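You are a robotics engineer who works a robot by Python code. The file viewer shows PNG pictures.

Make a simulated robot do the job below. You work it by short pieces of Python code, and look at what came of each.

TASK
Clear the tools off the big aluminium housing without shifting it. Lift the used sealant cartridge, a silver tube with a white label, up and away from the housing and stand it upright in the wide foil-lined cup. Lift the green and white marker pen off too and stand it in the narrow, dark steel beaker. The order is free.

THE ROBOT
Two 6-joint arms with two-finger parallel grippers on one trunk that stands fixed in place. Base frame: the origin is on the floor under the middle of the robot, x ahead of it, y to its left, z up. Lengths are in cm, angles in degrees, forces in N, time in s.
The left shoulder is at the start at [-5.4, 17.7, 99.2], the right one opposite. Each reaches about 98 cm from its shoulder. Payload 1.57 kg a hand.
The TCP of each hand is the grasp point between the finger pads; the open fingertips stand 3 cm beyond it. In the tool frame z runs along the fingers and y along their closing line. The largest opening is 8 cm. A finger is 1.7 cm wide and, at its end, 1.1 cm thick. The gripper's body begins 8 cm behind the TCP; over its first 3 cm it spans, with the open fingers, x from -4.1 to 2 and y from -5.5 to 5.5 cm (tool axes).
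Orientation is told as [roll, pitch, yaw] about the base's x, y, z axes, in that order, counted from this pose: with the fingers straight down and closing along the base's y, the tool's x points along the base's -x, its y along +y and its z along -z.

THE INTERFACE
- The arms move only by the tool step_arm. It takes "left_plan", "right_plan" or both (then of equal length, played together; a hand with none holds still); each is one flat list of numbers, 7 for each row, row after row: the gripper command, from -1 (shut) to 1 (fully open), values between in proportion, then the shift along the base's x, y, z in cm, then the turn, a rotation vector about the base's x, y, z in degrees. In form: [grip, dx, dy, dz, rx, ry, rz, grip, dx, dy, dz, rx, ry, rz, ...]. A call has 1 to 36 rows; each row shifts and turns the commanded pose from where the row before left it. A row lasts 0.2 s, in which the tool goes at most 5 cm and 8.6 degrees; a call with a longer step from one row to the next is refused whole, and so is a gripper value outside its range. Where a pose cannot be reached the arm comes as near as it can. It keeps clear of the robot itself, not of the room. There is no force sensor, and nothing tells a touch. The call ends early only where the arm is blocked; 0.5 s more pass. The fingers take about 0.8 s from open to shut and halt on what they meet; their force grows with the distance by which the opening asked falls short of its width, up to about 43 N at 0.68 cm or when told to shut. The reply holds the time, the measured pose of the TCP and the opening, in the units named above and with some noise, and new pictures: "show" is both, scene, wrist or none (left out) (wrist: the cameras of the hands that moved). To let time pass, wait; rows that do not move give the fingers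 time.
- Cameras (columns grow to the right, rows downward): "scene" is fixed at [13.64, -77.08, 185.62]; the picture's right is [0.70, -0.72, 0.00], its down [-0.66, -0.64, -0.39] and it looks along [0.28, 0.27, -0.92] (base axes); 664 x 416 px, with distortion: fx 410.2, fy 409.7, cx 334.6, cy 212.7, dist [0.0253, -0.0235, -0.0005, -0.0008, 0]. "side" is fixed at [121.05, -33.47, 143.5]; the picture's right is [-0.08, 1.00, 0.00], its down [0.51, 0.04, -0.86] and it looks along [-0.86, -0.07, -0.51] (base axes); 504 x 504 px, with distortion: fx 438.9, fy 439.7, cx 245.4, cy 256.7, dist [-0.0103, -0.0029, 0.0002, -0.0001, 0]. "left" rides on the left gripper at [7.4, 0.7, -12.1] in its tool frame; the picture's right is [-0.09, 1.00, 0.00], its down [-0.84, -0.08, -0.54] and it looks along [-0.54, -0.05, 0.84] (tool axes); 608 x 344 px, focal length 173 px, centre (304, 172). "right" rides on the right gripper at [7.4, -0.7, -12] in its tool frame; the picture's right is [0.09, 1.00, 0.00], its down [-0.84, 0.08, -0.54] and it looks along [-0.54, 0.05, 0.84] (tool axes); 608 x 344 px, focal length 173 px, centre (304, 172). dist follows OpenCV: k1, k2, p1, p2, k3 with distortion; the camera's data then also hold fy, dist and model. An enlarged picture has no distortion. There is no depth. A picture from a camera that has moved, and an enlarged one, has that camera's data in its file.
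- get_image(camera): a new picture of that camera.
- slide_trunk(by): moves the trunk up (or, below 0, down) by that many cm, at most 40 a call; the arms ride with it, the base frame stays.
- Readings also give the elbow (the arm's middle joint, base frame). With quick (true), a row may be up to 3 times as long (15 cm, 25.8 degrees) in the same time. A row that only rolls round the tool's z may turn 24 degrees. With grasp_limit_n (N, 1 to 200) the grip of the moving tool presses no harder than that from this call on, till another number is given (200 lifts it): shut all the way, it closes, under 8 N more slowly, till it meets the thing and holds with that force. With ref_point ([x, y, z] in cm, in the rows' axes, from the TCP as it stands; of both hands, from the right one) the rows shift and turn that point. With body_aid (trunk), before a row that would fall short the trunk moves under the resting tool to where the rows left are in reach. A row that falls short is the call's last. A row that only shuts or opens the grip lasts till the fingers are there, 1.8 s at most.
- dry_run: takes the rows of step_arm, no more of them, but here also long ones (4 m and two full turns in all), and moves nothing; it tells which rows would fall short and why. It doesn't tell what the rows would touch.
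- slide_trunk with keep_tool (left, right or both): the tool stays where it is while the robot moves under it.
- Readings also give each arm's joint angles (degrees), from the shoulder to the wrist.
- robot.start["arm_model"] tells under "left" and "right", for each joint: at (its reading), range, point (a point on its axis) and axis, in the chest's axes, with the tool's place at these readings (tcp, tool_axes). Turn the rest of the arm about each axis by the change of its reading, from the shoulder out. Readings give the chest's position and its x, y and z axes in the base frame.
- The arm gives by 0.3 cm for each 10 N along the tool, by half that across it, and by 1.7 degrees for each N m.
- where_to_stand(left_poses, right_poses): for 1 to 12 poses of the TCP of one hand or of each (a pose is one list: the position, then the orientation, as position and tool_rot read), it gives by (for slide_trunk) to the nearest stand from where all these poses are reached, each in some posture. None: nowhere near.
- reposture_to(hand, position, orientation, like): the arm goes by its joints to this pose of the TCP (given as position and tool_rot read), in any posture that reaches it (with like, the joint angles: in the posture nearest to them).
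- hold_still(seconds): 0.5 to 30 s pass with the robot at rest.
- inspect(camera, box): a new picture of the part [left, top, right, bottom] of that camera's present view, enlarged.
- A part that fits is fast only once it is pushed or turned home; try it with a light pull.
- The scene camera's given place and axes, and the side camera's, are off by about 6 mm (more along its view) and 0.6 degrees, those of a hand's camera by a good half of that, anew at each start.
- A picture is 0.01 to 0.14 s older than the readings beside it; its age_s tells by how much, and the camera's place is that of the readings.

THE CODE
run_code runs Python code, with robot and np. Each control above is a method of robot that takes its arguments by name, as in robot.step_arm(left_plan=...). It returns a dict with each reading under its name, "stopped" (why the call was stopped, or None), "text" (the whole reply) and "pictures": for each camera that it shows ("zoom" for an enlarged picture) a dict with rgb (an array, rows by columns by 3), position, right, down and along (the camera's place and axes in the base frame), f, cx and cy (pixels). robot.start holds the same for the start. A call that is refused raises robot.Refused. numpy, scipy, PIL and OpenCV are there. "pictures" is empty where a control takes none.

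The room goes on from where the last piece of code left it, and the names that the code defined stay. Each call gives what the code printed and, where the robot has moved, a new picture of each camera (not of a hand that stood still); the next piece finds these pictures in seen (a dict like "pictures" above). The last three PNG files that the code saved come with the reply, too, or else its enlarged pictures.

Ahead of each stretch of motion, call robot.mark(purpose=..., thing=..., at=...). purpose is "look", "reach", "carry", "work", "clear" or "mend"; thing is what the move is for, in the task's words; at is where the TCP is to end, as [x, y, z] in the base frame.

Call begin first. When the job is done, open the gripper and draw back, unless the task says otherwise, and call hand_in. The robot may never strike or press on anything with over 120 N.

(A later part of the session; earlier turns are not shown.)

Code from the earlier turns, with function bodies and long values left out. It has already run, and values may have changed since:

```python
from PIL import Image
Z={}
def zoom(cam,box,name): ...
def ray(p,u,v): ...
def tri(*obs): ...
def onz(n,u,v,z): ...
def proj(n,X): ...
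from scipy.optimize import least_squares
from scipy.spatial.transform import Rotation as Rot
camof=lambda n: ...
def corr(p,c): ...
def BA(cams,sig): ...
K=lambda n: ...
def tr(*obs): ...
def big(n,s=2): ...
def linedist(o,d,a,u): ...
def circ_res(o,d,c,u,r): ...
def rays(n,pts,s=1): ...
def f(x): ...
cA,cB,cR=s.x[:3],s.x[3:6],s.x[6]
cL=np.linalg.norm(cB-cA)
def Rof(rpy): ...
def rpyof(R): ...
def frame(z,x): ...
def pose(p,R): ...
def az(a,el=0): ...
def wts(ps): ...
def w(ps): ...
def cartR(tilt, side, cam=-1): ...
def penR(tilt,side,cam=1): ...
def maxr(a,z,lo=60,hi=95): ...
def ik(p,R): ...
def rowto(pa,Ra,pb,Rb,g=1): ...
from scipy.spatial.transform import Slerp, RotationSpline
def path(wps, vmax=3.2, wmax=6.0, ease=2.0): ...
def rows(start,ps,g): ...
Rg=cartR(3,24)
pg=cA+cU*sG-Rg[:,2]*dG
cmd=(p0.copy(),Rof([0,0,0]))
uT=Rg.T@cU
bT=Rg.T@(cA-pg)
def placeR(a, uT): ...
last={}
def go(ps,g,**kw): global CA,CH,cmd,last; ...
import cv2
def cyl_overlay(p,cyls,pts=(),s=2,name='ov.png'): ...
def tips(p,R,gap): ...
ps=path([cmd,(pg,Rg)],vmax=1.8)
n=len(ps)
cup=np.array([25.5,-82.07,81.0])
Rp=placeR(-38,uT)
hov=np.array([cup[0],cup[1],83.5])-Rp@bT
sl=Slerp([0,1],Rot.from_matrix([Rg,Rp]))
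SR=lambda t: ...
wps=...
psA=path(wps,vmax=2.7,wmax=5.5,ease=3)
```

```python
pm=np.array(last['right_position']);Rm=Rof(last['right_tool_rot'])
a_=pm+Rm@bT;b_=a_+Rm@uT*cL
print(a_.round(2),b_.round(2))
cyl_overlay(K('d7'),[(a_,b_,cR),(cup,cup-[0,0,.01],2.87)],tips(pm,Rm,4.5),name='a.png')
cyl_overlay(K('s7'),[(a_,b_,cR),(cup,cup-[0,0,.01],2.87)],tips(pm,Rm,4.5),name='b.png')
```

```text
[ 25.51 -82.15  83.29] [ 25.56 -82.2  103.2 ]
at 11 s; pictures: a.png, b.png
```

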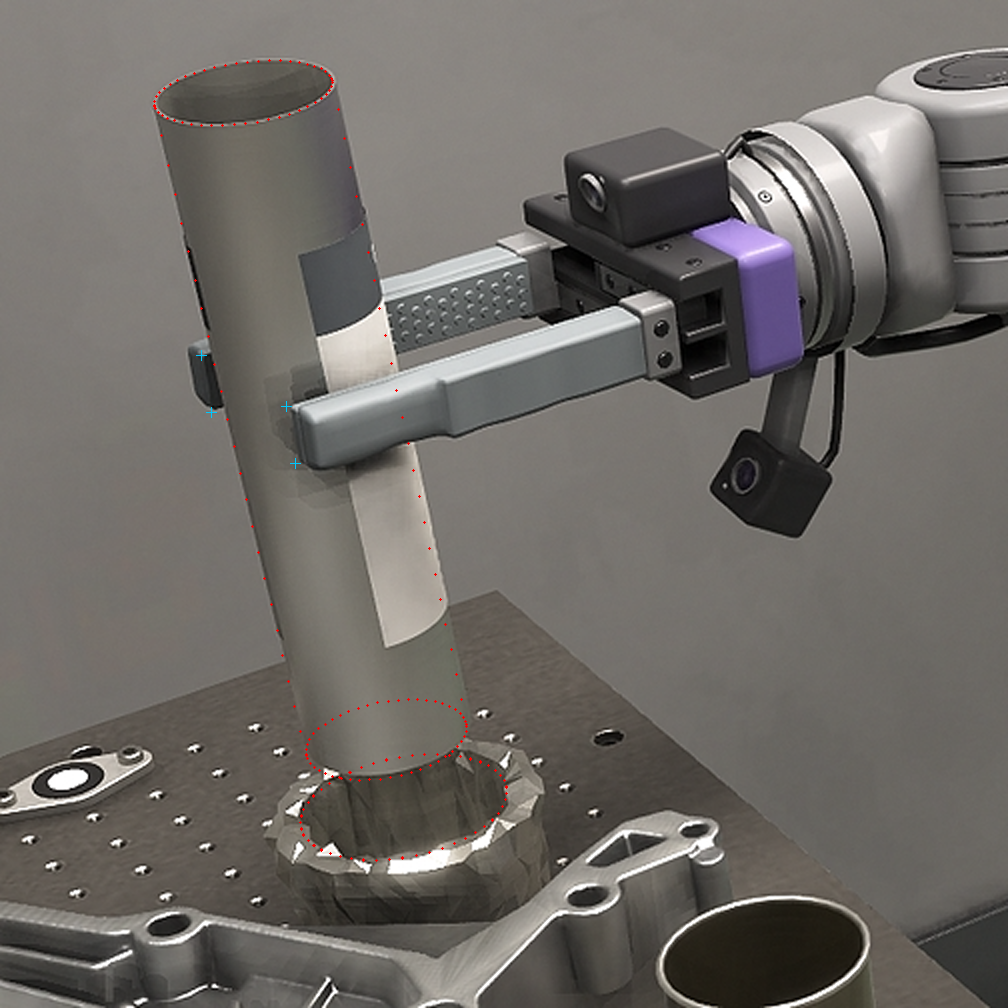

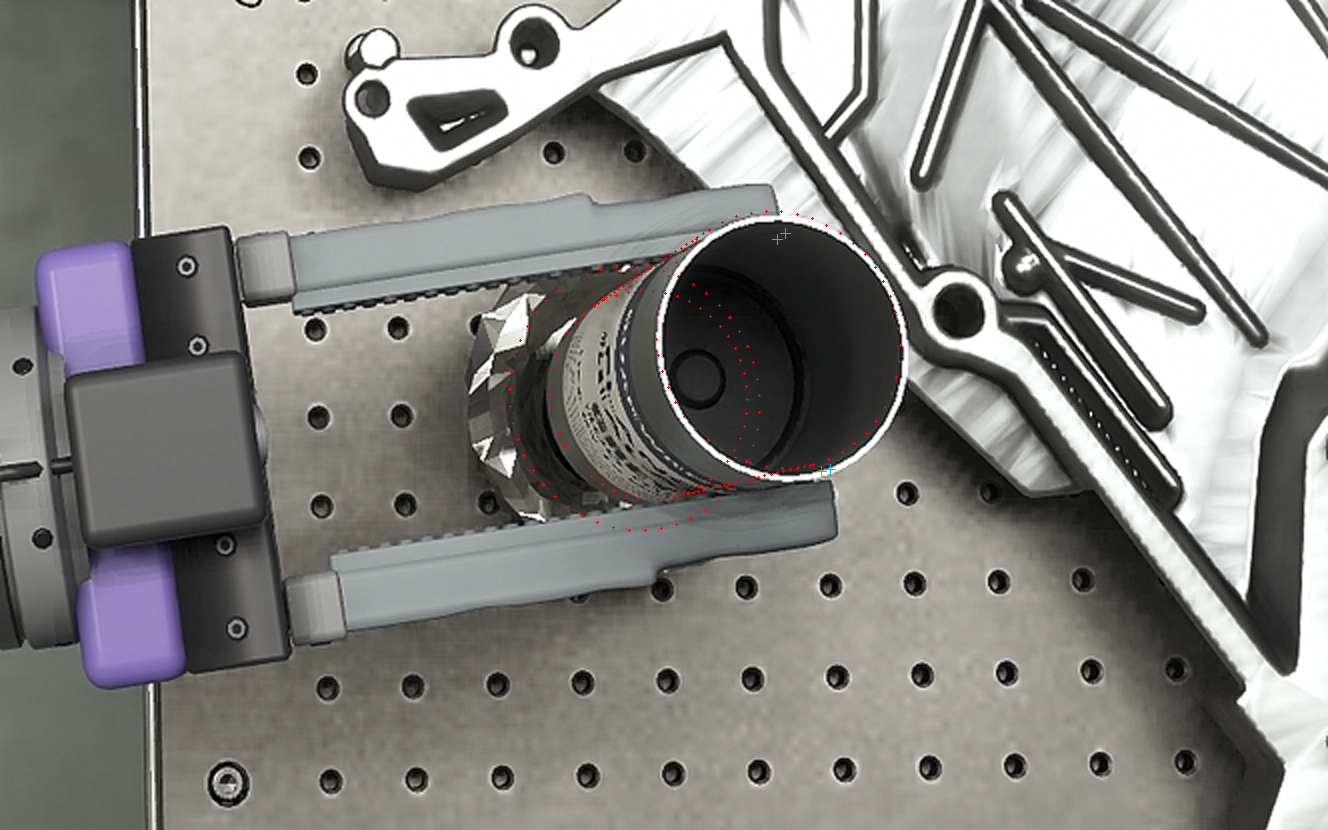

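```python
tgt=hov+[0.03,0.08,-6.8]
ps=[(hov+(tgt-hov)*k/6.8,Rp) for k in (0.5,1.6,2.9,4.2,5.3,6.0,6.45,6.7,6.8)]
r=go(ps,-1)
zoom('side',[50,195,150,305],'d8')
pm=np.array(last['right_position']);Rm=Rof(last['right_tool_rot'])
a_=pm+Rm@bT;b_=a_+Rm@uT*cL
print(a_.round(2),b_.round(2))
cyl_overlay(K('d8'),[(a_,b_,cR),(cup,cup-[0,0,.01],2.87)],tips(pm,Rm,4.5),name='d8.png')
```

```text
t 13.5 pos [ 24.6  -81.31  87.71] err [ 0.01 -0.06 -0.13] rot err [ 0.12  0.16 -0.  ] gap 4.47 [74.0, 57.8, 0.0, 155.7, 105.6, 36.3, -97.6] [-8.470e+00  5.000e-02  9.971e+01]
d8 {'position': array([121.05, -33.47, 143.5 ]), 'right': array([-0.0806,  0.9967,  0.    ]), 'down': array([ 0.5113,  0.0413, -0.8584]), 'along': array([-0.8556, -0.0692, -0.513 ]), 'f': 2010.3, 'cx': 919.0, 'cy': 282.8, 'age_s': 0.067, 'rgb': (504, 504, 3)}
[ 25.51 -82.02  76.57] [ 25.57 -82.07  96.48]
at 14 s; pictures: scene, right, side, d8.png
```

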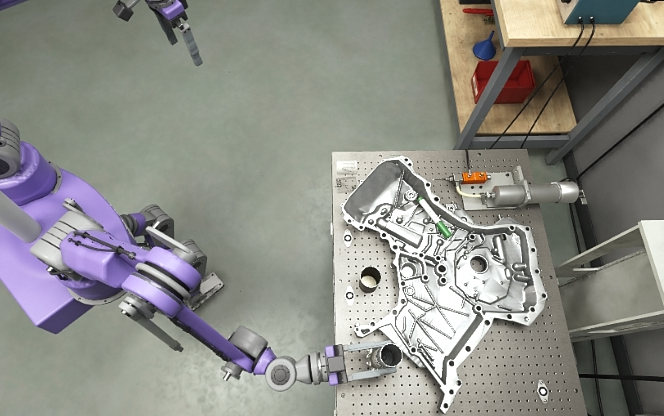

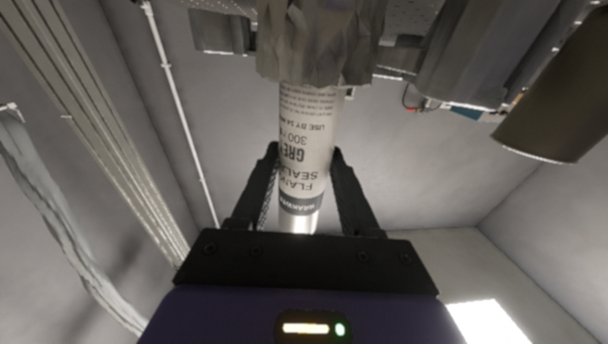

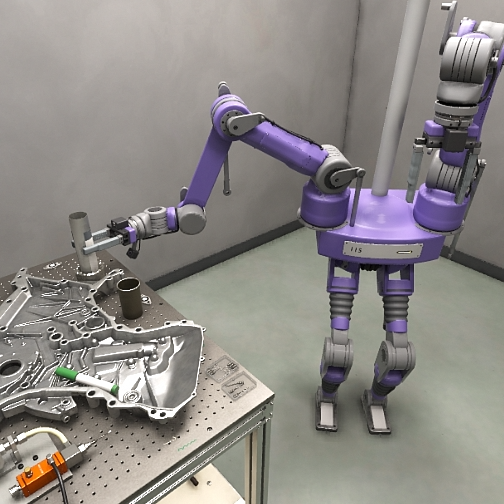

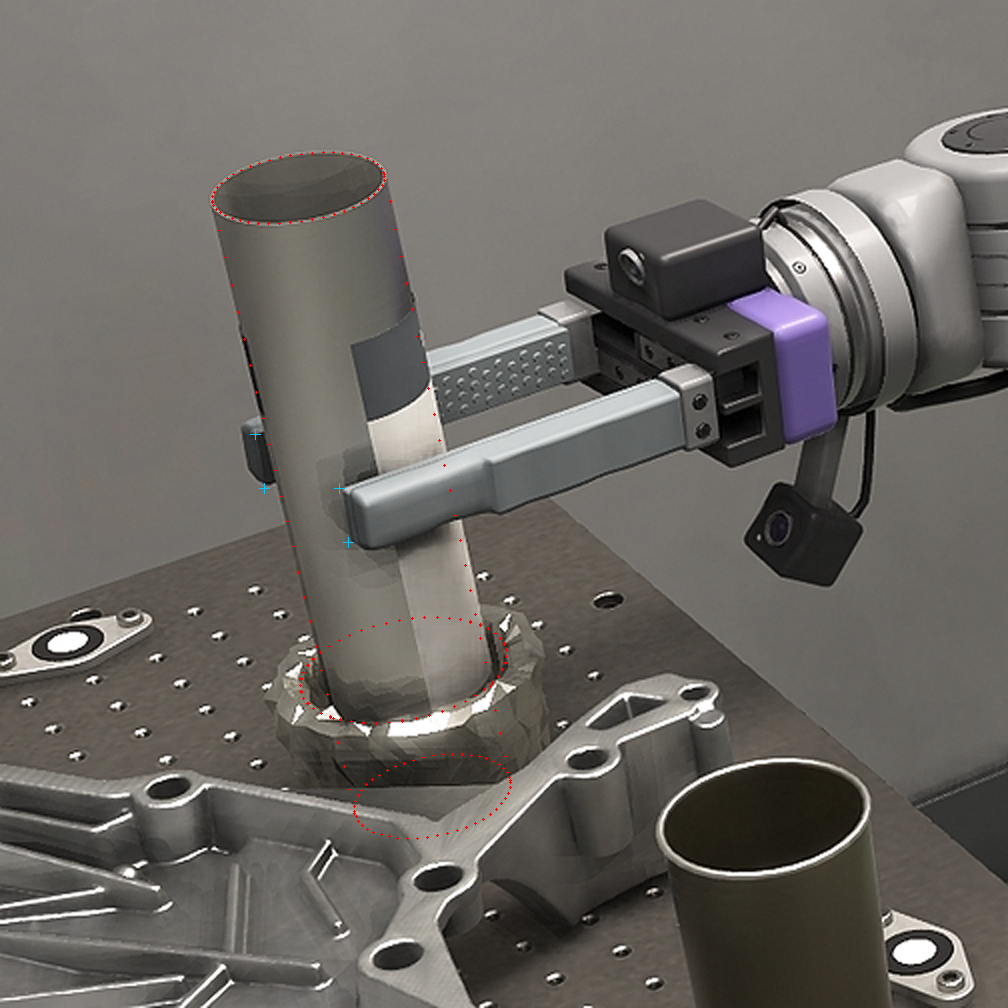

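```python
zoom('scene',[400,183,465,243],'s9')
zoom('side',[48,345,133,420],'d9')
big('s9').save('s9.png');big('d9').save('d9.png')
```

```text
s9 {'position': array([ 13.64, -77.08, 185.62]), 'right': array([ 0.6984, -0.7157,  0.    ]), 'down': array([-0.6603, -0.6444, -0.3856]), 'along': array([ 0.276 ,  0.2693, -0.9227]), 'f': 2836.7, 'cx': -344.5, 'cy': 205.2, 'age_s': 0.074, 'rgb': (415, 664, 3)}
d9 {'position': array([121.05, -33.47, 143.5 ]), 'right': array([-0.0806,  0.9967,  0.    ]), 'down': array([ 0.5113,  0.0413, -0.8584]), 'along': array([-0.8556, -0.0692, -0.513 ]), 'f': 2584.2, 'cx': 1166.4, 'cy': -489.2, 'age_s': 0.067, 'rgb': (504, 504, 3)}
at 14 s; pictures: s9.png, d9.png
```

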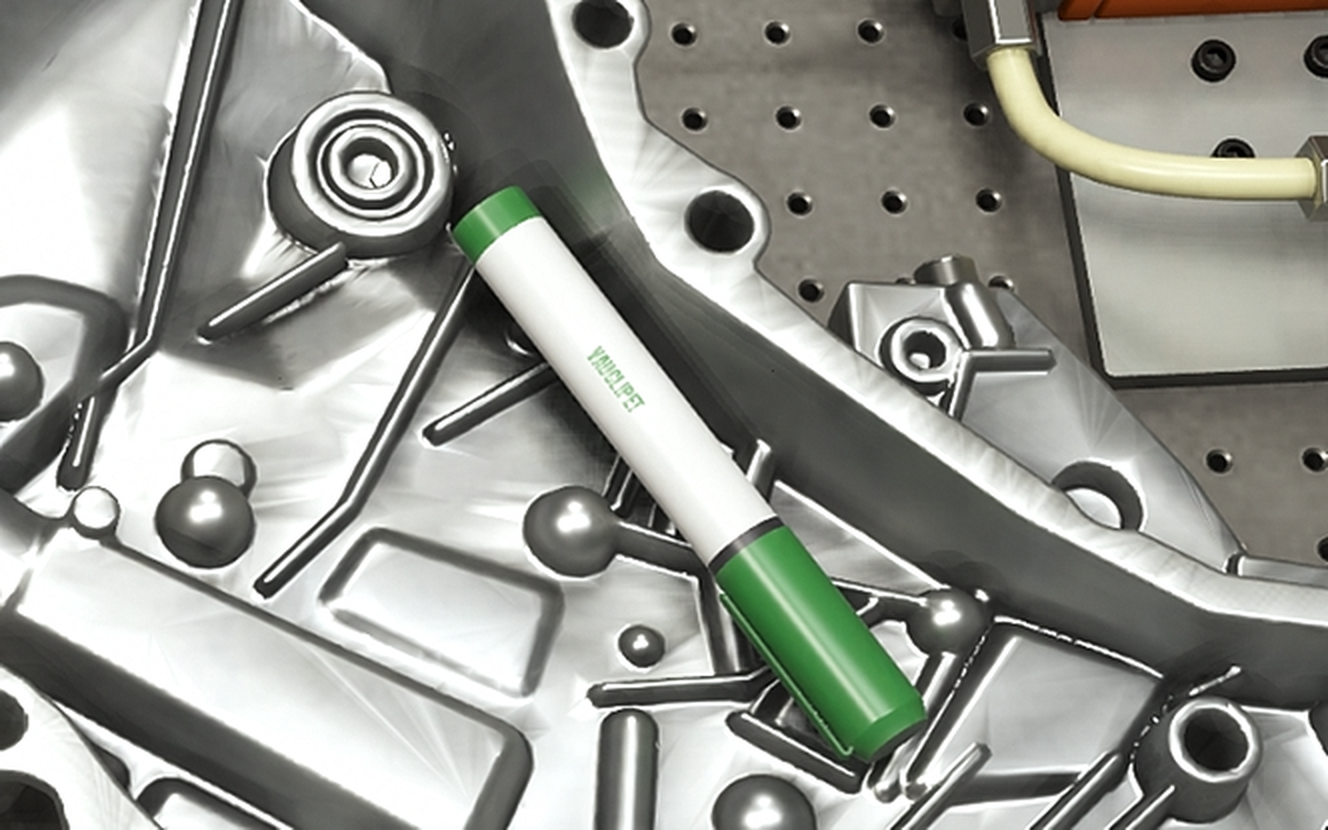

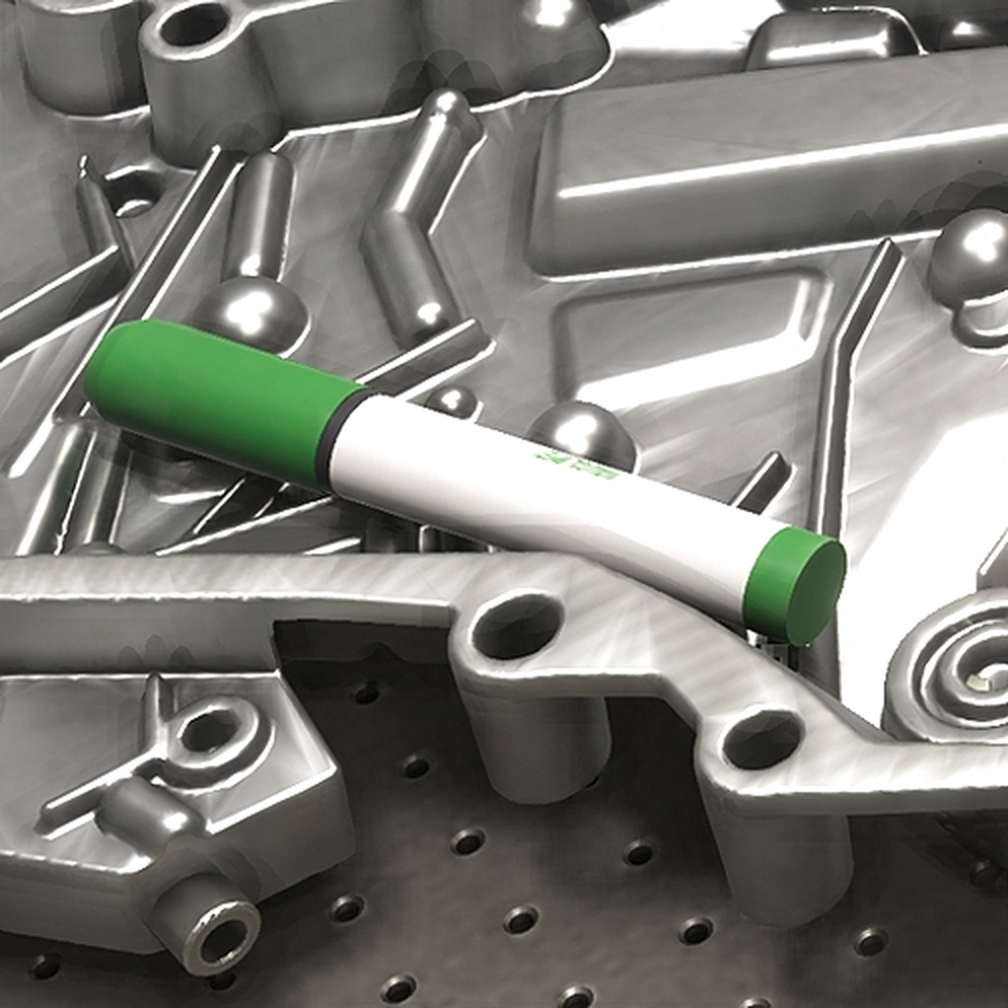

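```python
silb=rays('s9',[(474,266),(706,563),(543,217),(775,513)],2)+rays('d9',[(372,396),(780,529),(335,497),(745,619)],2)
silc=rays('s9',[(718,584),(787,526),(912,685)],2)+rays('d9',[(150,321),(358,384),(110,421),(315,486)],2)
tl=rays('d9',[(833,540),(797,645),(786,612),(846,570)],2)+rays('s9',[(452,230),(485,202),(517,185)],2)
def f(x):
    a,b=x[:3],x[3:6];u=(b-a)/np.linalg.norm(b-a)
    o_,d_=rays('s9',[(897,745)],2)[0]
    return [linedist(o,d,a,u)-x[6] for o,d in silb]+[linedist(o,d,a,u)-x[7] for o,d in silc]+[circ_res(o,d,b,u,x[6]) for o,d in tl]+[np.linalg.norm(np.cross(a-o_,d_))*.3]
s=least_squares(f,[61.4,-74.8,80.3,64.7,-61.7,79.7,.85,.95],diff_step=1e-4);print(s.x.round(2),np.round(s.fun,2))
pA,pB,pr,prc=s.x[:3],s.x[3:6],s.x[6],s.x[7];pL=np.linalg.norm(pB-pA);pU=(pB-pA)/pL
print(pL,pU,np.degrees(np.arctan2(pU[1],pU[0])),np.degrees(np.arcsin(pU[2])))
pN=np.cross(pU,[0,0,1.]);pN/=np.linalg.norm(pN)
def pc(X):X=np.array(X)-pB;return 'from tail %.2f across %.2f z %.2f'%(-X@pU,X@pN,X[2]+pB[2])
print('hole',tr(('s9',359.5,110.5),('d9',256,312)),tr(('s9',301,10),('d9',381,369)))
for u,v in[(560,30),(585,120),(610,180),(640,235),(665,265),(720,315),(800,375),(900,440)]:
    print('wall',pc(onz(K('s9'),u/2,v/2,81.2)))
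for u,v in[(870,745),(790,680),(700,615),(620,570),(560,553),(400,553),(200,553)]:
    print('wall side',pc(onz(K('d9'),u/2,v/2,81.2)))
for nm,a,b in[('rib1 end',(264,585),(889,245)),('rib1 knee',(346,505),(838,345)),('rib2 end',(432,432),(775,458)),('ball',(572,528),(582,440)),('small',(641,645),(451,402)),('rib3 end',(595,692),(478,328))]:
    X,e=tr(('s9',a[0]/2,a[1]/2),('d9',b[0]/2,b[1]/2));print(nm,pc(X),e)
```

```text
[ 61.45 -74.78  80.21  64.9  -61.64  79.67   0.82   0.86] [ 0.03  0.01  0.02  0.02 -0.04 -0.08  0.06 -0.1   0.03  0.01  0.02 -0.02
  0.03 -0.03 -0.05  0.01  0.03  0.02  0.02  0.03  0.04  0.03  0.02]
13.597983965468641 [ 0.25413643  0.96634062 -0.04000606] 75.26551647451316 -2.2927901546354295
hole (array([ 67.26, -65.4 ,  81.23]), [0.02, 0.02]) (array([ 69.12, -60.84,  81.21]), [0.01, 0.01])
wall from tail -2.04 across 3.02 z 81.20
wall from tail -0.14 across 2.26 z 81.20
wall from tail 1.20 across 1.90 z 81.20
wall from tail 2.49 across 1.69 z 81.20
wall from tail 3.29 across 1.72 z 81.20
wall from tail 4.73 across 2.01 z 81.20
wall from tail 6.60 across 2.60 z 81.20
wall from tail 8.75 across 3.44 z 81.20
wall side from tail -3.40 across 3.45 z 81.20
wall side from tail -1.55 across 2.77 z 81.20
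wall side from tail 0.50 across 2.12 z 81.20
wall side from tail 2.21 across 1.75 z 81.20
wall side from tail 3.30 across 1.76 z 81.20
wall side from tail 5.68 across 2.58 z 81.20
wall side from tail 8.65 across 3.60 z 81.20
rib1 end from tail 3.98 across -8.12 z 78.44 [0.02, 0.02]
rib1 knee from tail 3.45 across -5.71 z 78.48 [0.01, 0.01]
rib2 end from tail 3.04 across -3.24 z 78.37 [0.02, 0.02]
ball from tail 6.21 across -2.24 z 78.68 [0.08, 0.08]
small from tail 8.94 across -2.43 z 78.47 [0.03, 0.03]
rib3 end from tail 9.35 across -3.87 z 78.71 [0.01, 0.01]
at 14 s; pictures: none, as the robot has not moved
```

```python
pH=pU.copy();pH[2]=0;pH/=np.linalg.norm(pH)
def pw(f,a,z): 
    X=pB-pH*f+pN*a;X[2]=z;return X
def rect(p,z,S=70,f0=-1,f1=15,a0=-5,a1=4.5):
    ff,aa=np.meshgrid(np.arange(f0,f1,1/S),np.arange(a1,a0,-1/S))
    X=pB[None,None]-pH*ff[...,None]+pN*aa[...,None];X[...,2]=z
    uv=proj(p,X.reshape(-1,3)).reshape(*ff.shape,2).astype(np.float32)
    im=cv2.remap(p['rgb'],uv[...,0],uv[...,1],cv2.INTER_CUBIC).copy()
    for f in range(f0,f1):
        for a in range(int(a0),int(a1)+1):cv2.circle(im,(int((f-f0)*S),int((a1-a)*S)),2,(255,0,0),-1)
        cv2.putText(im,str(f),(int((f-f0)*S)-5,14),0,.5,(255,255,0),1)
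    for a in range(int(a0),int(a1)+1):cv2.putText(im,str(a),(2,int((a1-a)*S)+4),0,.5,(255,255,0),1)
    return im
Image.fromarray(rect(K('s9'),78.6)).save('a.png')
Image.fromarray(rect(K('d9'),78.6)).save('b.png')
```

```text
at 14 s; pictures: a.png, b.png
```

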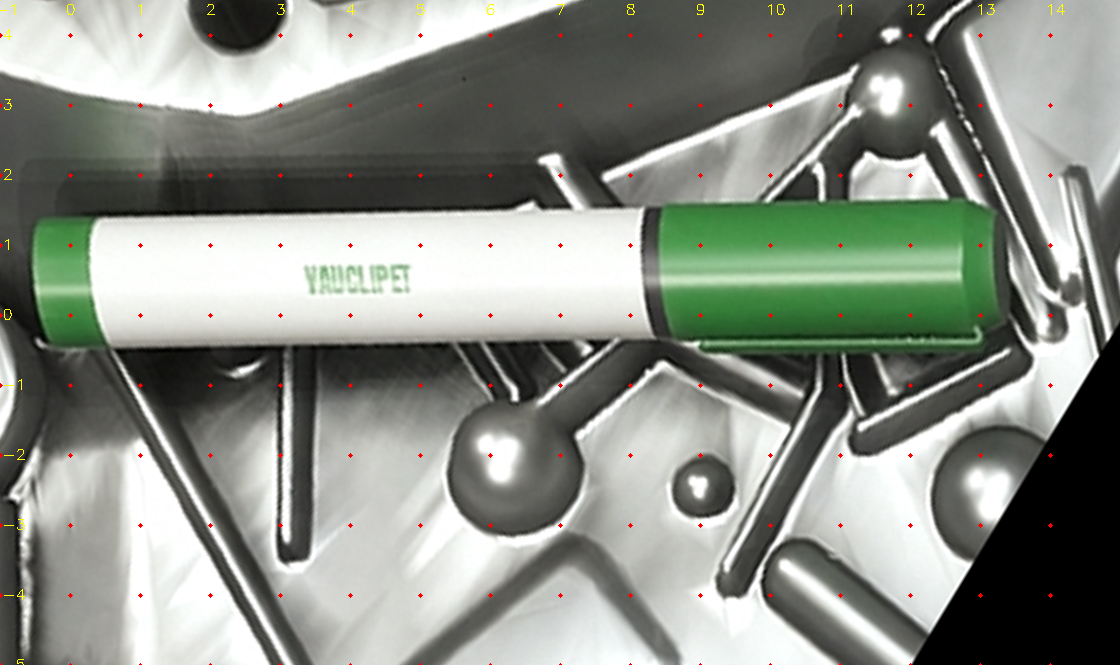

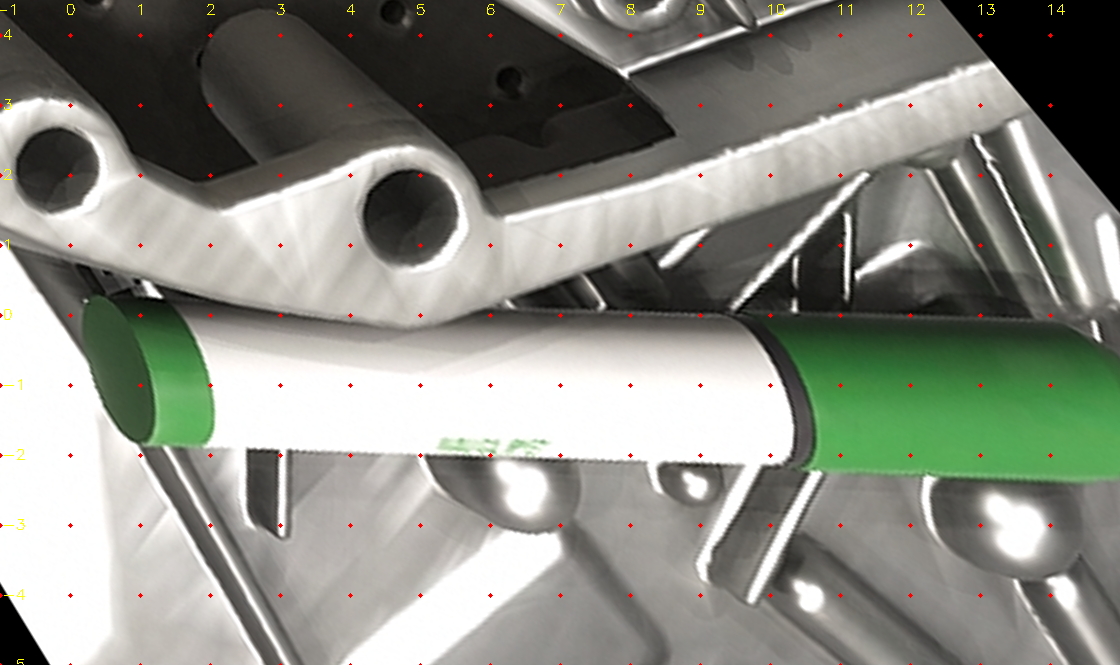

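```python
def penR2(tilt,side):
    dn=np.cross(pU,pN); dn=dn if dn[2]<0 else -dn
    z0=dn*np.cos(np.radians(side))+pN*np.sin(np.radians(side))
    z=z0*np.cos(np.radians(tilt))-pU*np.sin(np.radians(tilt))
    return frame(z,-pU)
def pengrasp(f,tilt,side,t):
    R=penR2(tilt,side);return pB-pU*f-R[:,2]*(3-t),R
for tilt,side in[(10,27),(12,26),(15,26),(15,25),(18,24),(15,28)]:
    p,R=pengrasp(9.0,tilt,side,.45);print(tilt,side,p.round(2),ik(p,R),ik(p-R[:,2]*5,R)[1],ik(p+[0,0,2],R)[1])
pq,Rq=pengrasp(9.0,15,26,.45)
for sy in(1,-1):
  for sx in(1,-1):
    for o in(1.2,2.3):print(sx,sy,o,pc(pq+Rq@[sx*.85,sy*o,3]))
def handpts(gap):
    Q=[[x,s*y,z] for x in(-.85,.85) for s in(1,-1) for y in(gap/2,gap/2+1.3) for z in np.linspace(-8,3,8)]
    Q+=[[x,y,z] for x in(-4.1,2) for y in np.linspace(-5.5,5.5,5) for z in(-8,-11)]
    Q+=[[x,y,z] for x in(6,10) for y in(-2.7,1.3) for z in(-11.5,-15.5)]
    Q+=[[5*np.cos(a),5*np.sin(a),z] for a in np.linspace(0,6.28,9) for z in(-15,-22,-27)]
    return np.array(Q)
tn=np.array([.714,-.70,0]);tc=np.array([60.12,-31.8,76])
beak=np.array([37.47,-67.14,84.78])
def cyld(X,c,r,top): 
    dr=np.maximum(np.linalg.norm(X[:,:2]-c[:2],axis=1)-r,0);dz=np.maximum(X[:,2]-top,0);return np.hypot(dr,dz).min()
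def clear(p,R,gap):
    X=p+handpts(gap)@R.T;ins=(X-tc)@tn
    tb=np.hypot(np.maximum(-ins,0),np.maximum(X[:,2]-76,0)).min()
    hs=np.hypot(np.maximum(2.5-ins,0),np.maximum(X[:,2]-81.3,0)).min()
    return 'cart %.1f beak %.1f table %.1f hous %.1f'%(cyld(X,cup,2.3,96.5),cyld(X,beak,2.75,84.8),tb,hs)
low=cmd[0]+[0,0,-.25]
back=low-az(-38)*6.5+[0,0,1.0]
preq=pq-Rq[:,2]*5
sl=Slerp([0,1],Rot.from_matrix([Rp,Rq]));SR=lambda t:sl(t).as_matrix()
print('turn',np.degrees(Rot.from_matrix(Rq@Rp.T).magnitude()))
wpsB=[(back,Rp),(back+[1.0,5.5,4.5],SR(.08)),(np.array([31,-64,98.]),SR(.4)),(np.array([47,-64,96.]),SR(.8)),(pq-Rq[:,2]*9,SR(.99)),(preq,Rq)]
psB=path(wpsB,vmax=3.2,wmax=6.5,ease=2.5)
gB=np.interp(np.arange(len(psB)),[3,len(psB)-5],[.75,-.4])
for (p,R),g in zip(psB,gB):print(p.round(1),ik(p,R),clear(p,R,(g+1)*4))
```

```text
10 27 [ 61.65 -69.53  82.24] (array([  37.8,   67.7,   94.7,    4. ,   54. , -111.2]), np.float64(74.2)) 72.1 74.3
12 26 [ 61.72 -69.46  82.24] (array([  37.1,   68. ,   94.3,    0.8,   54.2, -108.8]), np.float64(74.3)) 72.2 74.4
15 26 [ 61.76 -69.34  82.21] (array([  36.1,   66.9,   95.7,   -3.5,   53.4, -105.5]), np.float64(73.9)) 71.8 74.1
15 25 [ 61.8  -69.35  82.23] (array([  36. ,   68. ,   94.2,   -3.9,   54.3, -105.5]), np.float64(74.3)) 72.2 74.4
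18 24 [ 61.89 -69.24  82.21] (array([  35. ,   68.3,   94.1,   -8.5,   54.6, -102.3]), np.float64(74.4)) 72.3 74.5
15 28 [ 61.69 -69.32  82.17] (array([  36.3,   65.1,   98.4,   -2.7,   51.5, -105.7]), np.float64(73.2)) 70.9 73.4
1 1 1.2 from tail 9.94 across -0.98 z 79.34
1 1 2.3 from tail 9.94 across -1.97 z 78.86
-1 1 1.2 from tail 8.30 across -0.79 z 78.88
-1 1 2.3 from tail 8.30 across -1.78 z 78.40
1 -1 1.2 from tail 9.94 across 1.17 z 80.40
1 -1 2.3 from tail 9.94 across 2.16 z 80.88
-1 -1 1.2 from tail 8.30 across 1.37 z 79.94
-1 -1 2.3 from tail 8.30 across 2.35 z 80.42
turn 125.73990859941271
[ 19.5 -76.8  89. ] (array([ 78.7,  53.9, 163.7, 104. ,  41.3, -96.1]), np.float64(48.0)) cart 3.5 beak 12.5 table 8.5 hous 6.8
[ 19.6 -75.4  90.2] (array([ 78.8,  50.7, 163.7, 102.7,  42.3, -96.8]), np.float64(46.5)) cart 3.6 beak 12.1 table 9.9 hous 7.9
[ 20.1 -73.   92.1] (array([ 78.8,  45.2, 163. , 100.1,  43.9, -98.3]), np.float64(44.2)) cart 4.4 beak 11.7 table 12.2 hous 9.5
[ 20.9 -70.8  93.7] (array([  78.4,   39.6,  161. ,   96.4,   45.9, -100.6]), np.float64(42.4)) cart 5.0 beak 11.5 table 14.4 hous 10.7
[ 22.2 -68.9  95. ] (array([  77.4,   34.4,  158. ,   92.6,   47.2, -103.2]), np.float64(41.3)) cart 5.8 beak 11.2 table 16.1 hous 11.5
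[ 23.8 -67.3  96. ] (array([  75.7,   29.6,  154.4,   88.6,   47.7, -105.6]), np.float64(40.7)) cart 7.0 beak 10.9 table 17.2 hous 12.1
[ 25.5 -66.   96.8] (array([  73.7,   25.3,  150.2,   84.4,   47.8, -107.8]), np.float64(40.6)) cart 8.6 beak 10.7 table 17.6 hous 12.5
[ 27.4 -64.9  97.4] (array([  71.4,   21.7,  145.9,   80. ,   47.4, -109.6]), np.float64(41.0)) cart 10.2 beak 10.5 table 17.9 hous 12.7
[ 29.2 -64.2  97.9] (array([  69. ,   19.1,  141.5,   75.2,   47. , -111.1]), np.float64(41.9)) cart 11.8 beak 10.2 table 18.0 hous 12.8
[ 31.1 -64.   98. ] (array([  66.7,   17.8,  137.5,   70.2,   46.6, -112.2]), np.float64(43.2)) cart 13.2 beak 9.8 table 17.9 hous 12.6
[ 32.9 -64.   98. ] (array([  64.4,   17.3,  133.7,   64.9,   46.2, -113.1]), np.float64(44.9)) cart 14.3 beak 9.3 table 17.7 hous 12.4
[ 34.7 -64.   97.9] (array([  62.1,   17.3,  130.2,   59.4,   45.9, -113.5]), np.float64(46.5)) cart 13.1 beak 8.8 table 17.5 hous 12.2
[ 36.5 -64.   97.7] (array([  59.6,   17.6,  126.8,   53.5,   45.6, -113.6]), np.float64(48.3)) cart 12.3 beak 8.5 table 17.2 hous 11.9
[ 38.4 -64.   97.5] (array([  57.1,   18.4,  123.6,   47.4,   45.3, -113.2]), np.float64(50.1)) cart 12.1 beak 8.3 table 16.9 hous 11.6
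[ 40.4 -64.   97.2] (array([  54.5,   19.6,  120.6,   41. ,   45.2, -112.4]), np.float64(52.1)) cart 12.4 beak 8.2 table 16.7 hous 11.4
[ 42.4 -64.   96.8] (array([  51.8,   21.3,  117.6,   34.3,   45.3, -111.3]), np.float64(54.1)) cart 13.4 beak 8.3 table 16.4 hous 11.1
[ 44.7 -64.   96.4] (array([  49. ,   23.5,  114.6,   27.5,   45.8, -109.9]), np.float64(56.3)) cart 14.4 beak 8.7 table 16.1 hous 10.8
[ 47.1 -64.   96. ] (array([  46.1,   26.3,  111.5,   20.7,   46.5, -108.4]), np.float64(58.6)) cart 15.8 beak 9.7 table 15.8 hous 10.5
[ 49.7 -64.1  95.3] (array([  43.2,   30.2,  108.5,   14. ,   47.7, -106.9]), np.float64(61.2)) cart 17.8 beak 11.0 table 15.2 hous 9.9
[ 52.6 -64.4  94.2] (array([  40.5,   35.1,  105.4,    7.7,   49.2, -105.8]), np.float64(64.0)) cart 20.1 beak 12.7 table 14.1 hous 8.8
[ 55.3 -64.9  92.8] (array([  38.2,   40.7,  102.3,    2.4,   50.9, -105.1]), np.float64(66.7)) cart 22.6 beak 14.5 table 12.8 hous 7.5
[ 57.7 -65.4  91. ] (array([  36.5,   46.9,   99.5,   -1.7,   52.4, -104.8]), np.float64(69.2)) cart 24.8 beak 14.8 table 11.1 hous 5.8
[ 59.4 -66.4  88.6] (array([  35.8,   52.8,   98.1,   -3.5,   53.2, -104.9]), np.float64(70.9)) cart 25.8 beak 14.4 table 8.7 hous 3.4
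[ 60.  -67.1  87. ] (array([  35.9,   55.9,   98.1,   -3.7,   53.4, -105.2]), np.float64(71.6)) cart 25.9 beak 13.8 table 7.1 hous 1.8
[ 60.1 -67.4  86.5] (array([  35.9,   56.9,   98.1,   -3.6,   53.4, -105.3]), np.float64(71.8)) cart 25.8 beak 13.6 table 6.6 hous 1.3
at 14 s; pictures: none, as the robot has not moved
```

```python
r=go([(cmd[0]+[0,0,-.15],Rp),(low,Rp)],-1)
robot.mark(purpose='clear',thing='sealant cartridge',at=[float(v) for v in back])
ps=[(low,Rp)]*3+path([(low,Rp),(back,Rp)],vmax=2.2)
r=go(ps,[.25,.5,.75]+[.75]*(len(ps)-3))
zoom('side',[50,195,150,305],'d10')
zoom('scene',[345,320,425,400],'s10')
```

```text
t 14.1 pos [ 24.57 -81.39  87.75] err [-0.02 -0.14  0.16] rot err [-0.05  0.17 -0.2 ] gap 4.47 [74.0, 58.1, 0.0, 155.9, 105.9, 36.3, -98.0] [-8.480e+00  9.000e-02  9.971e+01]
t 17.1 pos [ 19.33 -77.26  88.64] err [-0.13 -0.01  0.05] rot err [-0.16  0.13 -0.31] gap 7.06 [78.7, 54.9, 0.0, 163.8, 104.5, 40.8, -96.2] [-8.470e+00  8.000e-02  9.971e+01]
d10 {'position': array([121.05, -33.47, 143.5 ]), 'right': array([-0.0806,  0.9967,  0.    ]), 'down': array([ 0.5113,  0.0413, -0.8584]), 'along': array([-0.8556, -0.0692, -0.513 ]), 'f': 2010.3, 'cx': 919.0, 'cy': 282.8, 'age_s': 0.07, 'rgb': (504, 504, 3)}
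s10 {'position': array([ 13.64, -77.08, 185.62]), 'right': array([ 0.6984, -0.7157,  0.    ]), 'down': array([-0.6603, -0.6444, -0.3856]), 'along': array([ 0.276 ,  0.2693, -0.9227]), 'f': 2137.0, 'cx': 69.6, 'cy': -558.7, 'age_s': 0.077, 'rgb': (415, 664, 3)}
at 17 s; pictures: scene, right, side, d10.png, s10.png
```

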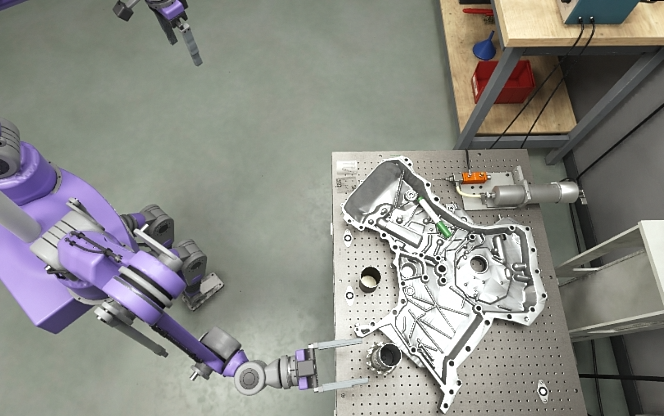

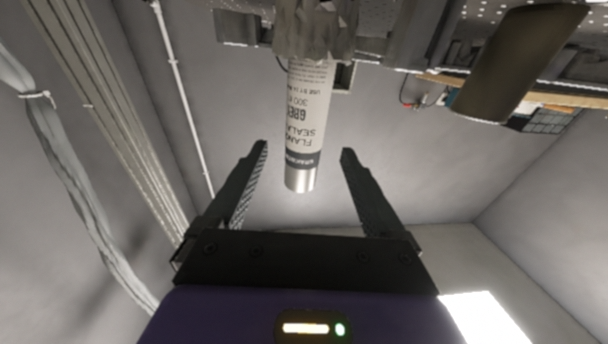

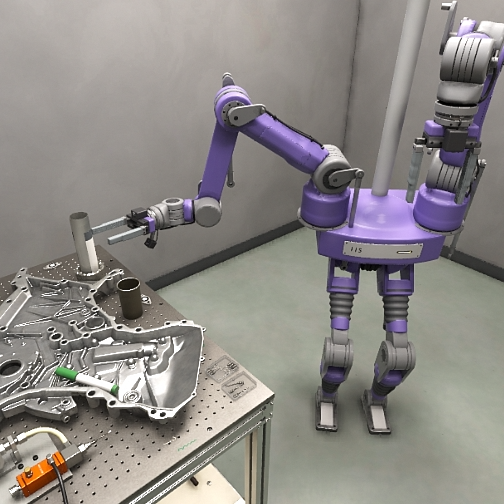

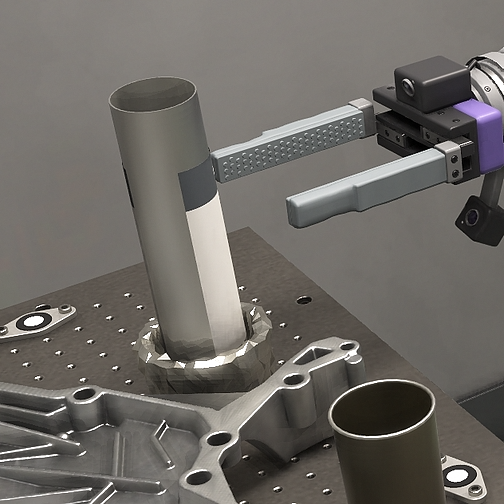

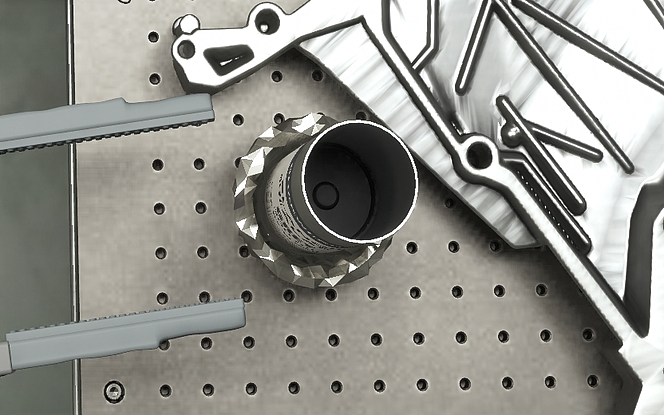

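```python
preq=pq-Rq[:,2]*3.5
wpsB=[cmd,(back+[1.0,5.5,4.5],SR(.08)),(np.array([31,-64,97.]),SR(.4)),(np.array([47,-64,95.]),SR(.8)),(pq-Rq[:,2]*8.5,SR(.99)),(preq,Rq)]
psB=path(wpsB,vmax=3.2,wmax=6.5,ease=3)
gB=np.interp(np.arange(len(psB)),[3,len(psB)-6],[.75,-.4])
d=robot.dry_run(right_plan=rows(cmd,psB+[(pq,Rq)],list(gB)+[-.4]))['text'];print(len(psB),d)
if 'every row' in d:
    robot.mark(purpose='reach',thing='marker pen',at=[float(v) for v in pq])
    r=go(psB,gB)
    pm=np.array(last['right_position']);Rm=Rof(last['right_tool_rot']);gp=last['right_finger_gap']
    zoom('side',[48,335,133,420],'d11');cyl_overlay(K('d11'),[(pA,pB,pr)],tips(pm,Rm,gp),name='d11.png')
    zoom('scene',[400,183,465,243],'s11');cyl_overlay(K('s11'),[(pA,pB,pr)],tips(pm,Rm,gp),name='s11.png')
    zoom('right',[214,60,394,200],'w2');cyl_overlay(Z['w2'],[(pA,pB,pr)],tips(pm,Rm,gp),name='w2.png')
```

```text
26 every row is in reach
t 22.6 pos [ 60.6  -67.96  85.08] err [ 0.01  0.01 -0.13] rot err [-0.02 -0.13 -0.26] gap 2.41 [36.0, 59.3, 0.0, 98.4, -3.7, 53.2, -105.1] [-8.47e+00  6.00e-02  9.97e+01]
d11 {'position': array([121.05, -33.47, 143.5 ]), 'right': array([-0.0806,  0.9967,  0.    ]), 'down': array([ 0.5113,  0.0413, -0.8584]), 'along': array([-0.8556, -0.0692, -0.513 ]), 'f': 2584.2, 'cx': 1166.4, 'cy': -459.8, 'age_s': 0.074, 'rgb': (504, 504, 3)}
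s11 {'position': array([ 13.64, -77.08, 185.62]), 'right': array([ 0.6984, -0.7157,  0.    ]), 'down': array([-0.6603, -0.6444, -0.3856]), 'along': array([ 0.276 ,  0.2693, -0.9227]), 'f': 2836.7, 'cx': -344.5, 'cy': 205.2, 'age_s': 0.081, 'rgb': (415, 664, 3)}
w2 {'position': array([ 54.6 , -69.97,  97.61]), 'right': array([-0.9007,  0.1302, -0.4144]), 'down': array([0.0476, 0.9779, 0.2038]), 'along': array([ 0.4318,  0.1638, -0.887 ]), 'f': 425.1, 'cx': 304.0, 'cy': 275.2, 'age_s': 0.081, 'rgb': (344, 608, 3)}
at 23 s; pictures: scene, right, side, d11.png, s11.png, w2.png
```

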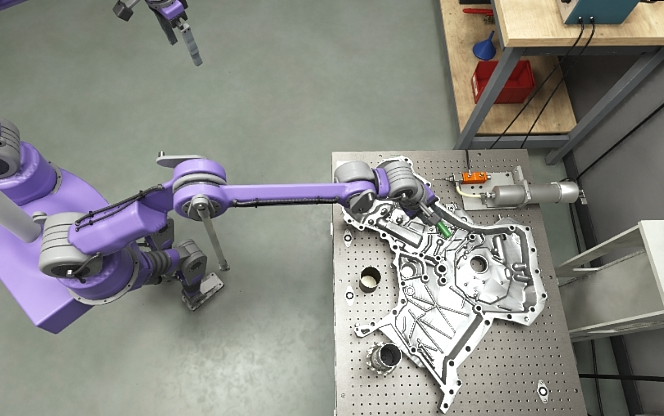

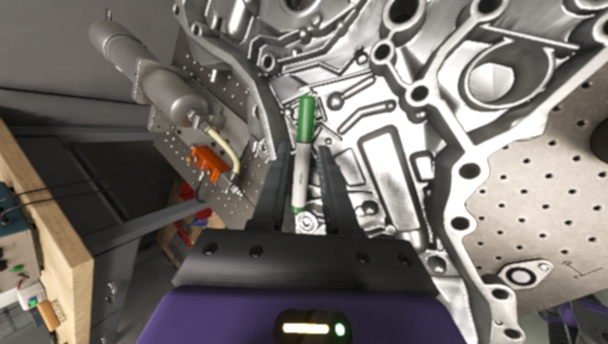

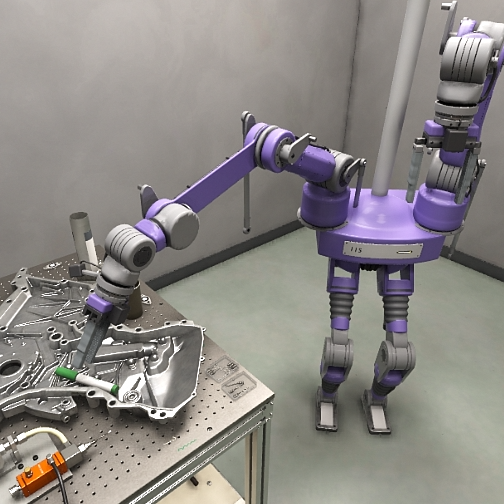

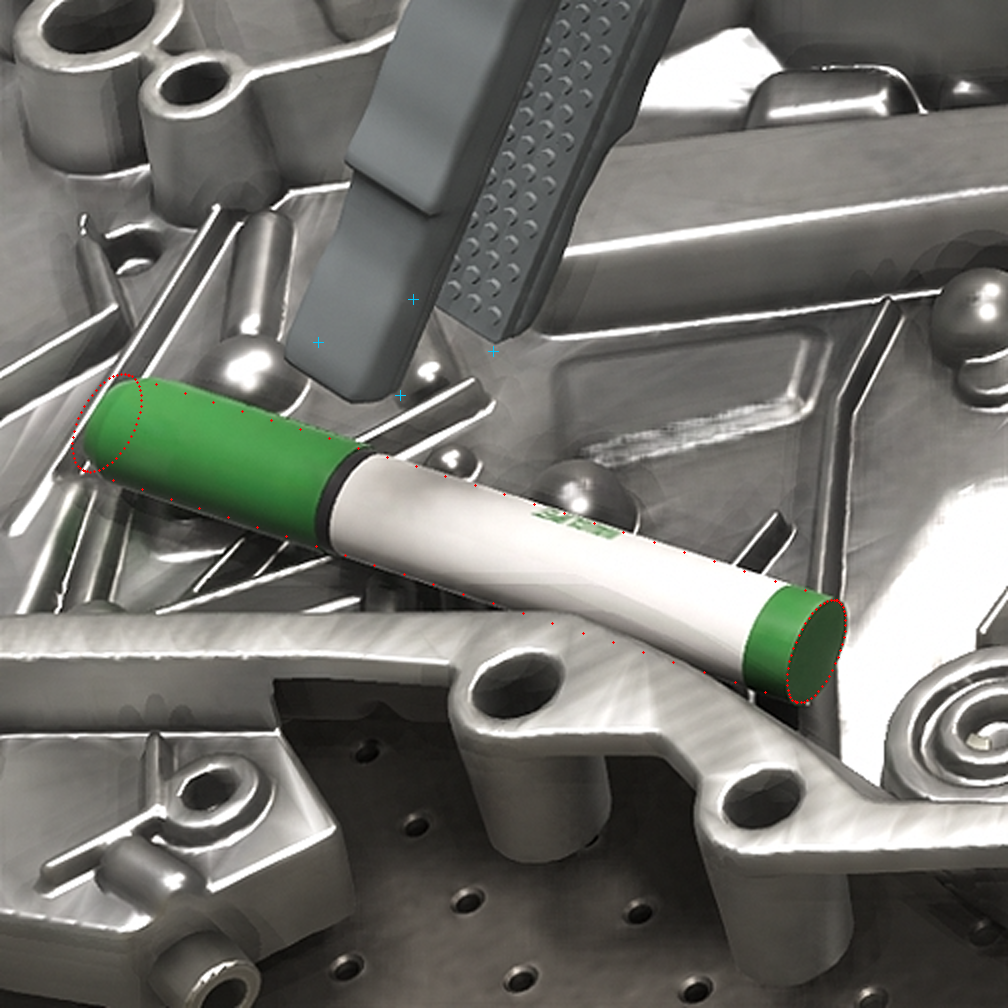

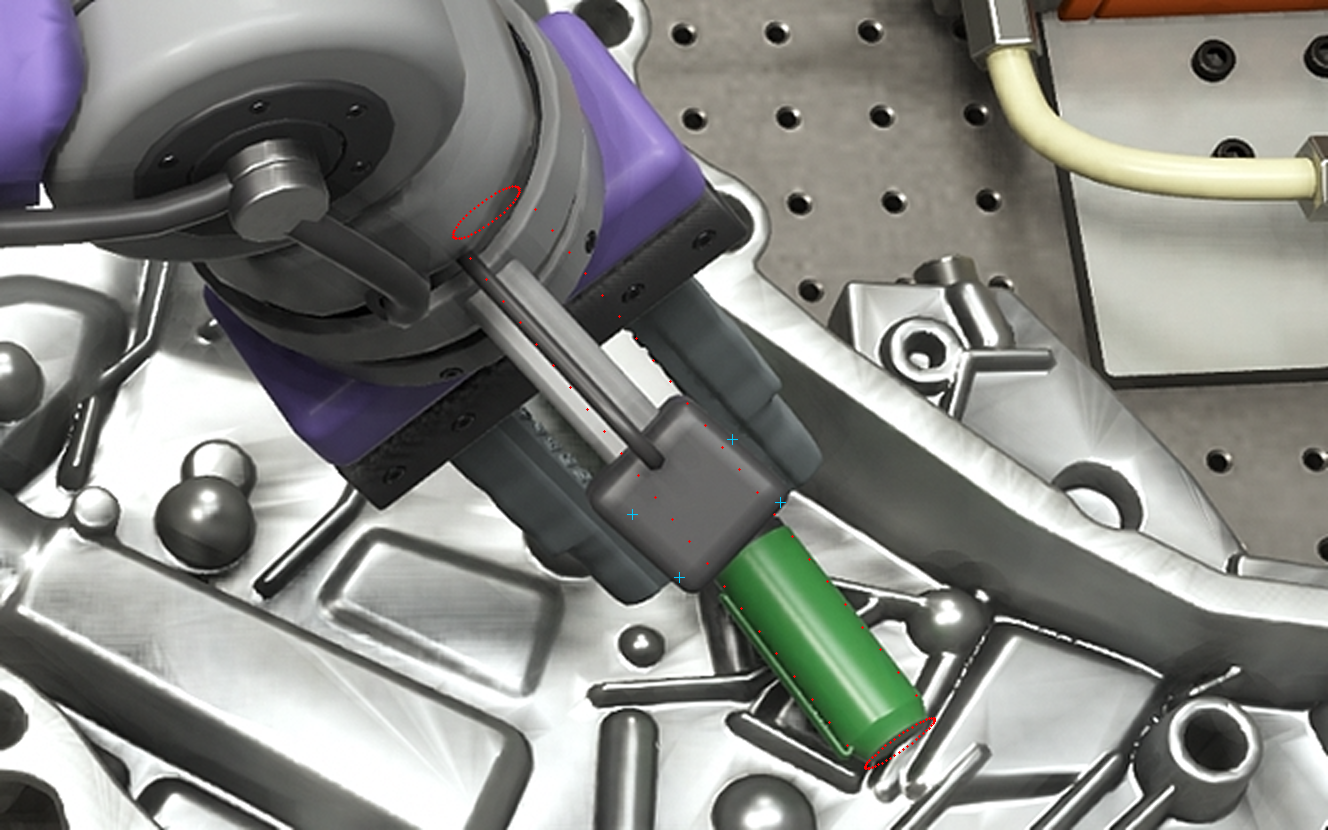

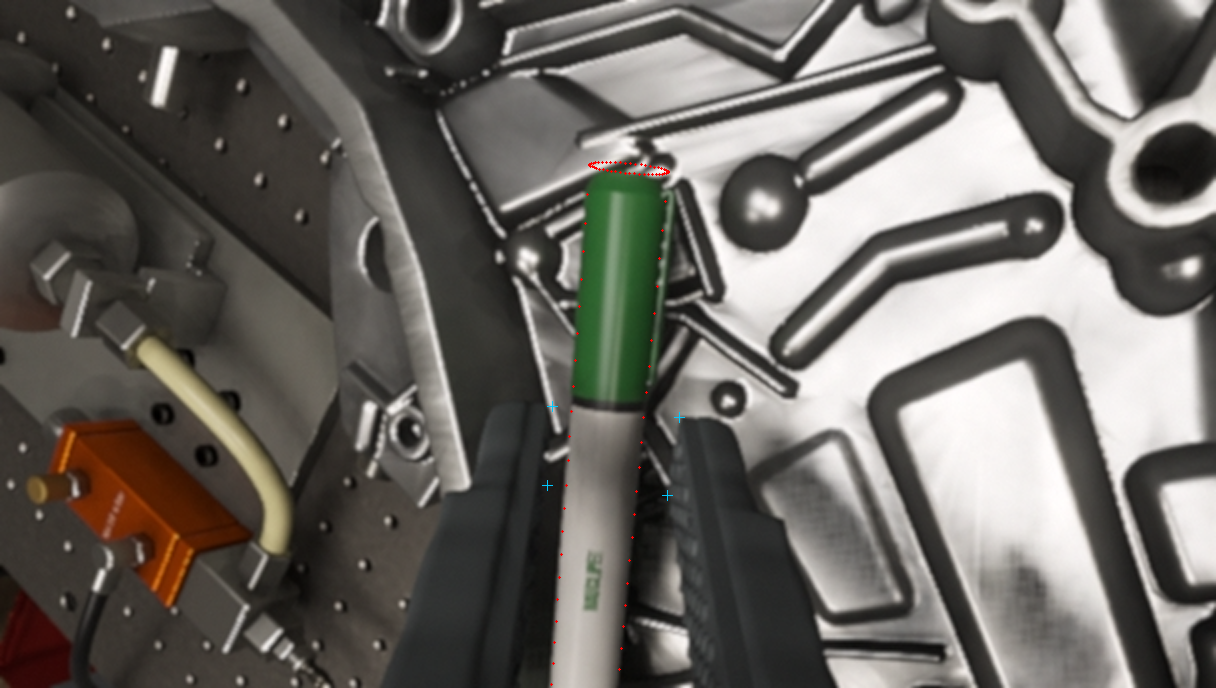

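```python
pq2=pq+Rq[:,2]*0.1
D=np.linalg.norm(pq2-cmd[0]);a0=cmd[0].copy()
ps=[(a0+(pq2-a0)*k,Rq) for k in (.12,.36,.62,.82,.94,1)]
r=go(ps,-.4)
pm=np.array(last['right_position']);Rm=Rof(last['right_tool_rot']);gp=last['right_finger_gap']
zoom('side',[48,335,133,420],'d12');cyl_overlay(K('d12'),[(pA,pB,pr)],tips(pm,Rm,gp),name='d12.png')
zoom('right',[214,60,394,200],'w3');cyl_overlay(Z['w3'],[(pA,pB,pr)],tips(pm,Rm,gp),name='w3.png')
```

```text
t 24.2 pos [ 61.57 -69.26  82.3 ] err [-0.23  0.12  0.17] rot err [-0.02 -0.13 -0.16] gap 2.41 [36.2, 66.3, 0.0, 96.4, -3.5, 53.3, -105.4] [-8.370e+00 -3.000e-02  9.971e+01]
d12 {'position': array([121.05, -33.47, 143.5 ]), 'right': array([-0.0806,  0.9967,  0.    ]), 'down': array([ 0.5113,  0.0413, -0.8584]), 'along': array([-0.8556, -0.0692, -0.513 ]), 'f': 2584.2, 'cx': 1166.4, 'cy': -459.8, 'age_s': 0.075, 'rgb': (504, 504, 3)}
w3 {'position': array([ 55.62, -71.26,  94.91]), 'right': array([-0.901 ,  0.1315, -0.4133]), 'down': array([0.0492, 0.9778, 0.204 ]), 'along': array([ 0.431 ,  0.1635, -0.8874]), 'f': 425.1, 'cx': 304.0, 'cy': 275.2, 'age_s': 0.082, 'rgb': (344, 608, 3)}
at 24 s; pictures: scene, right, side, d12.png, w3.png
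```

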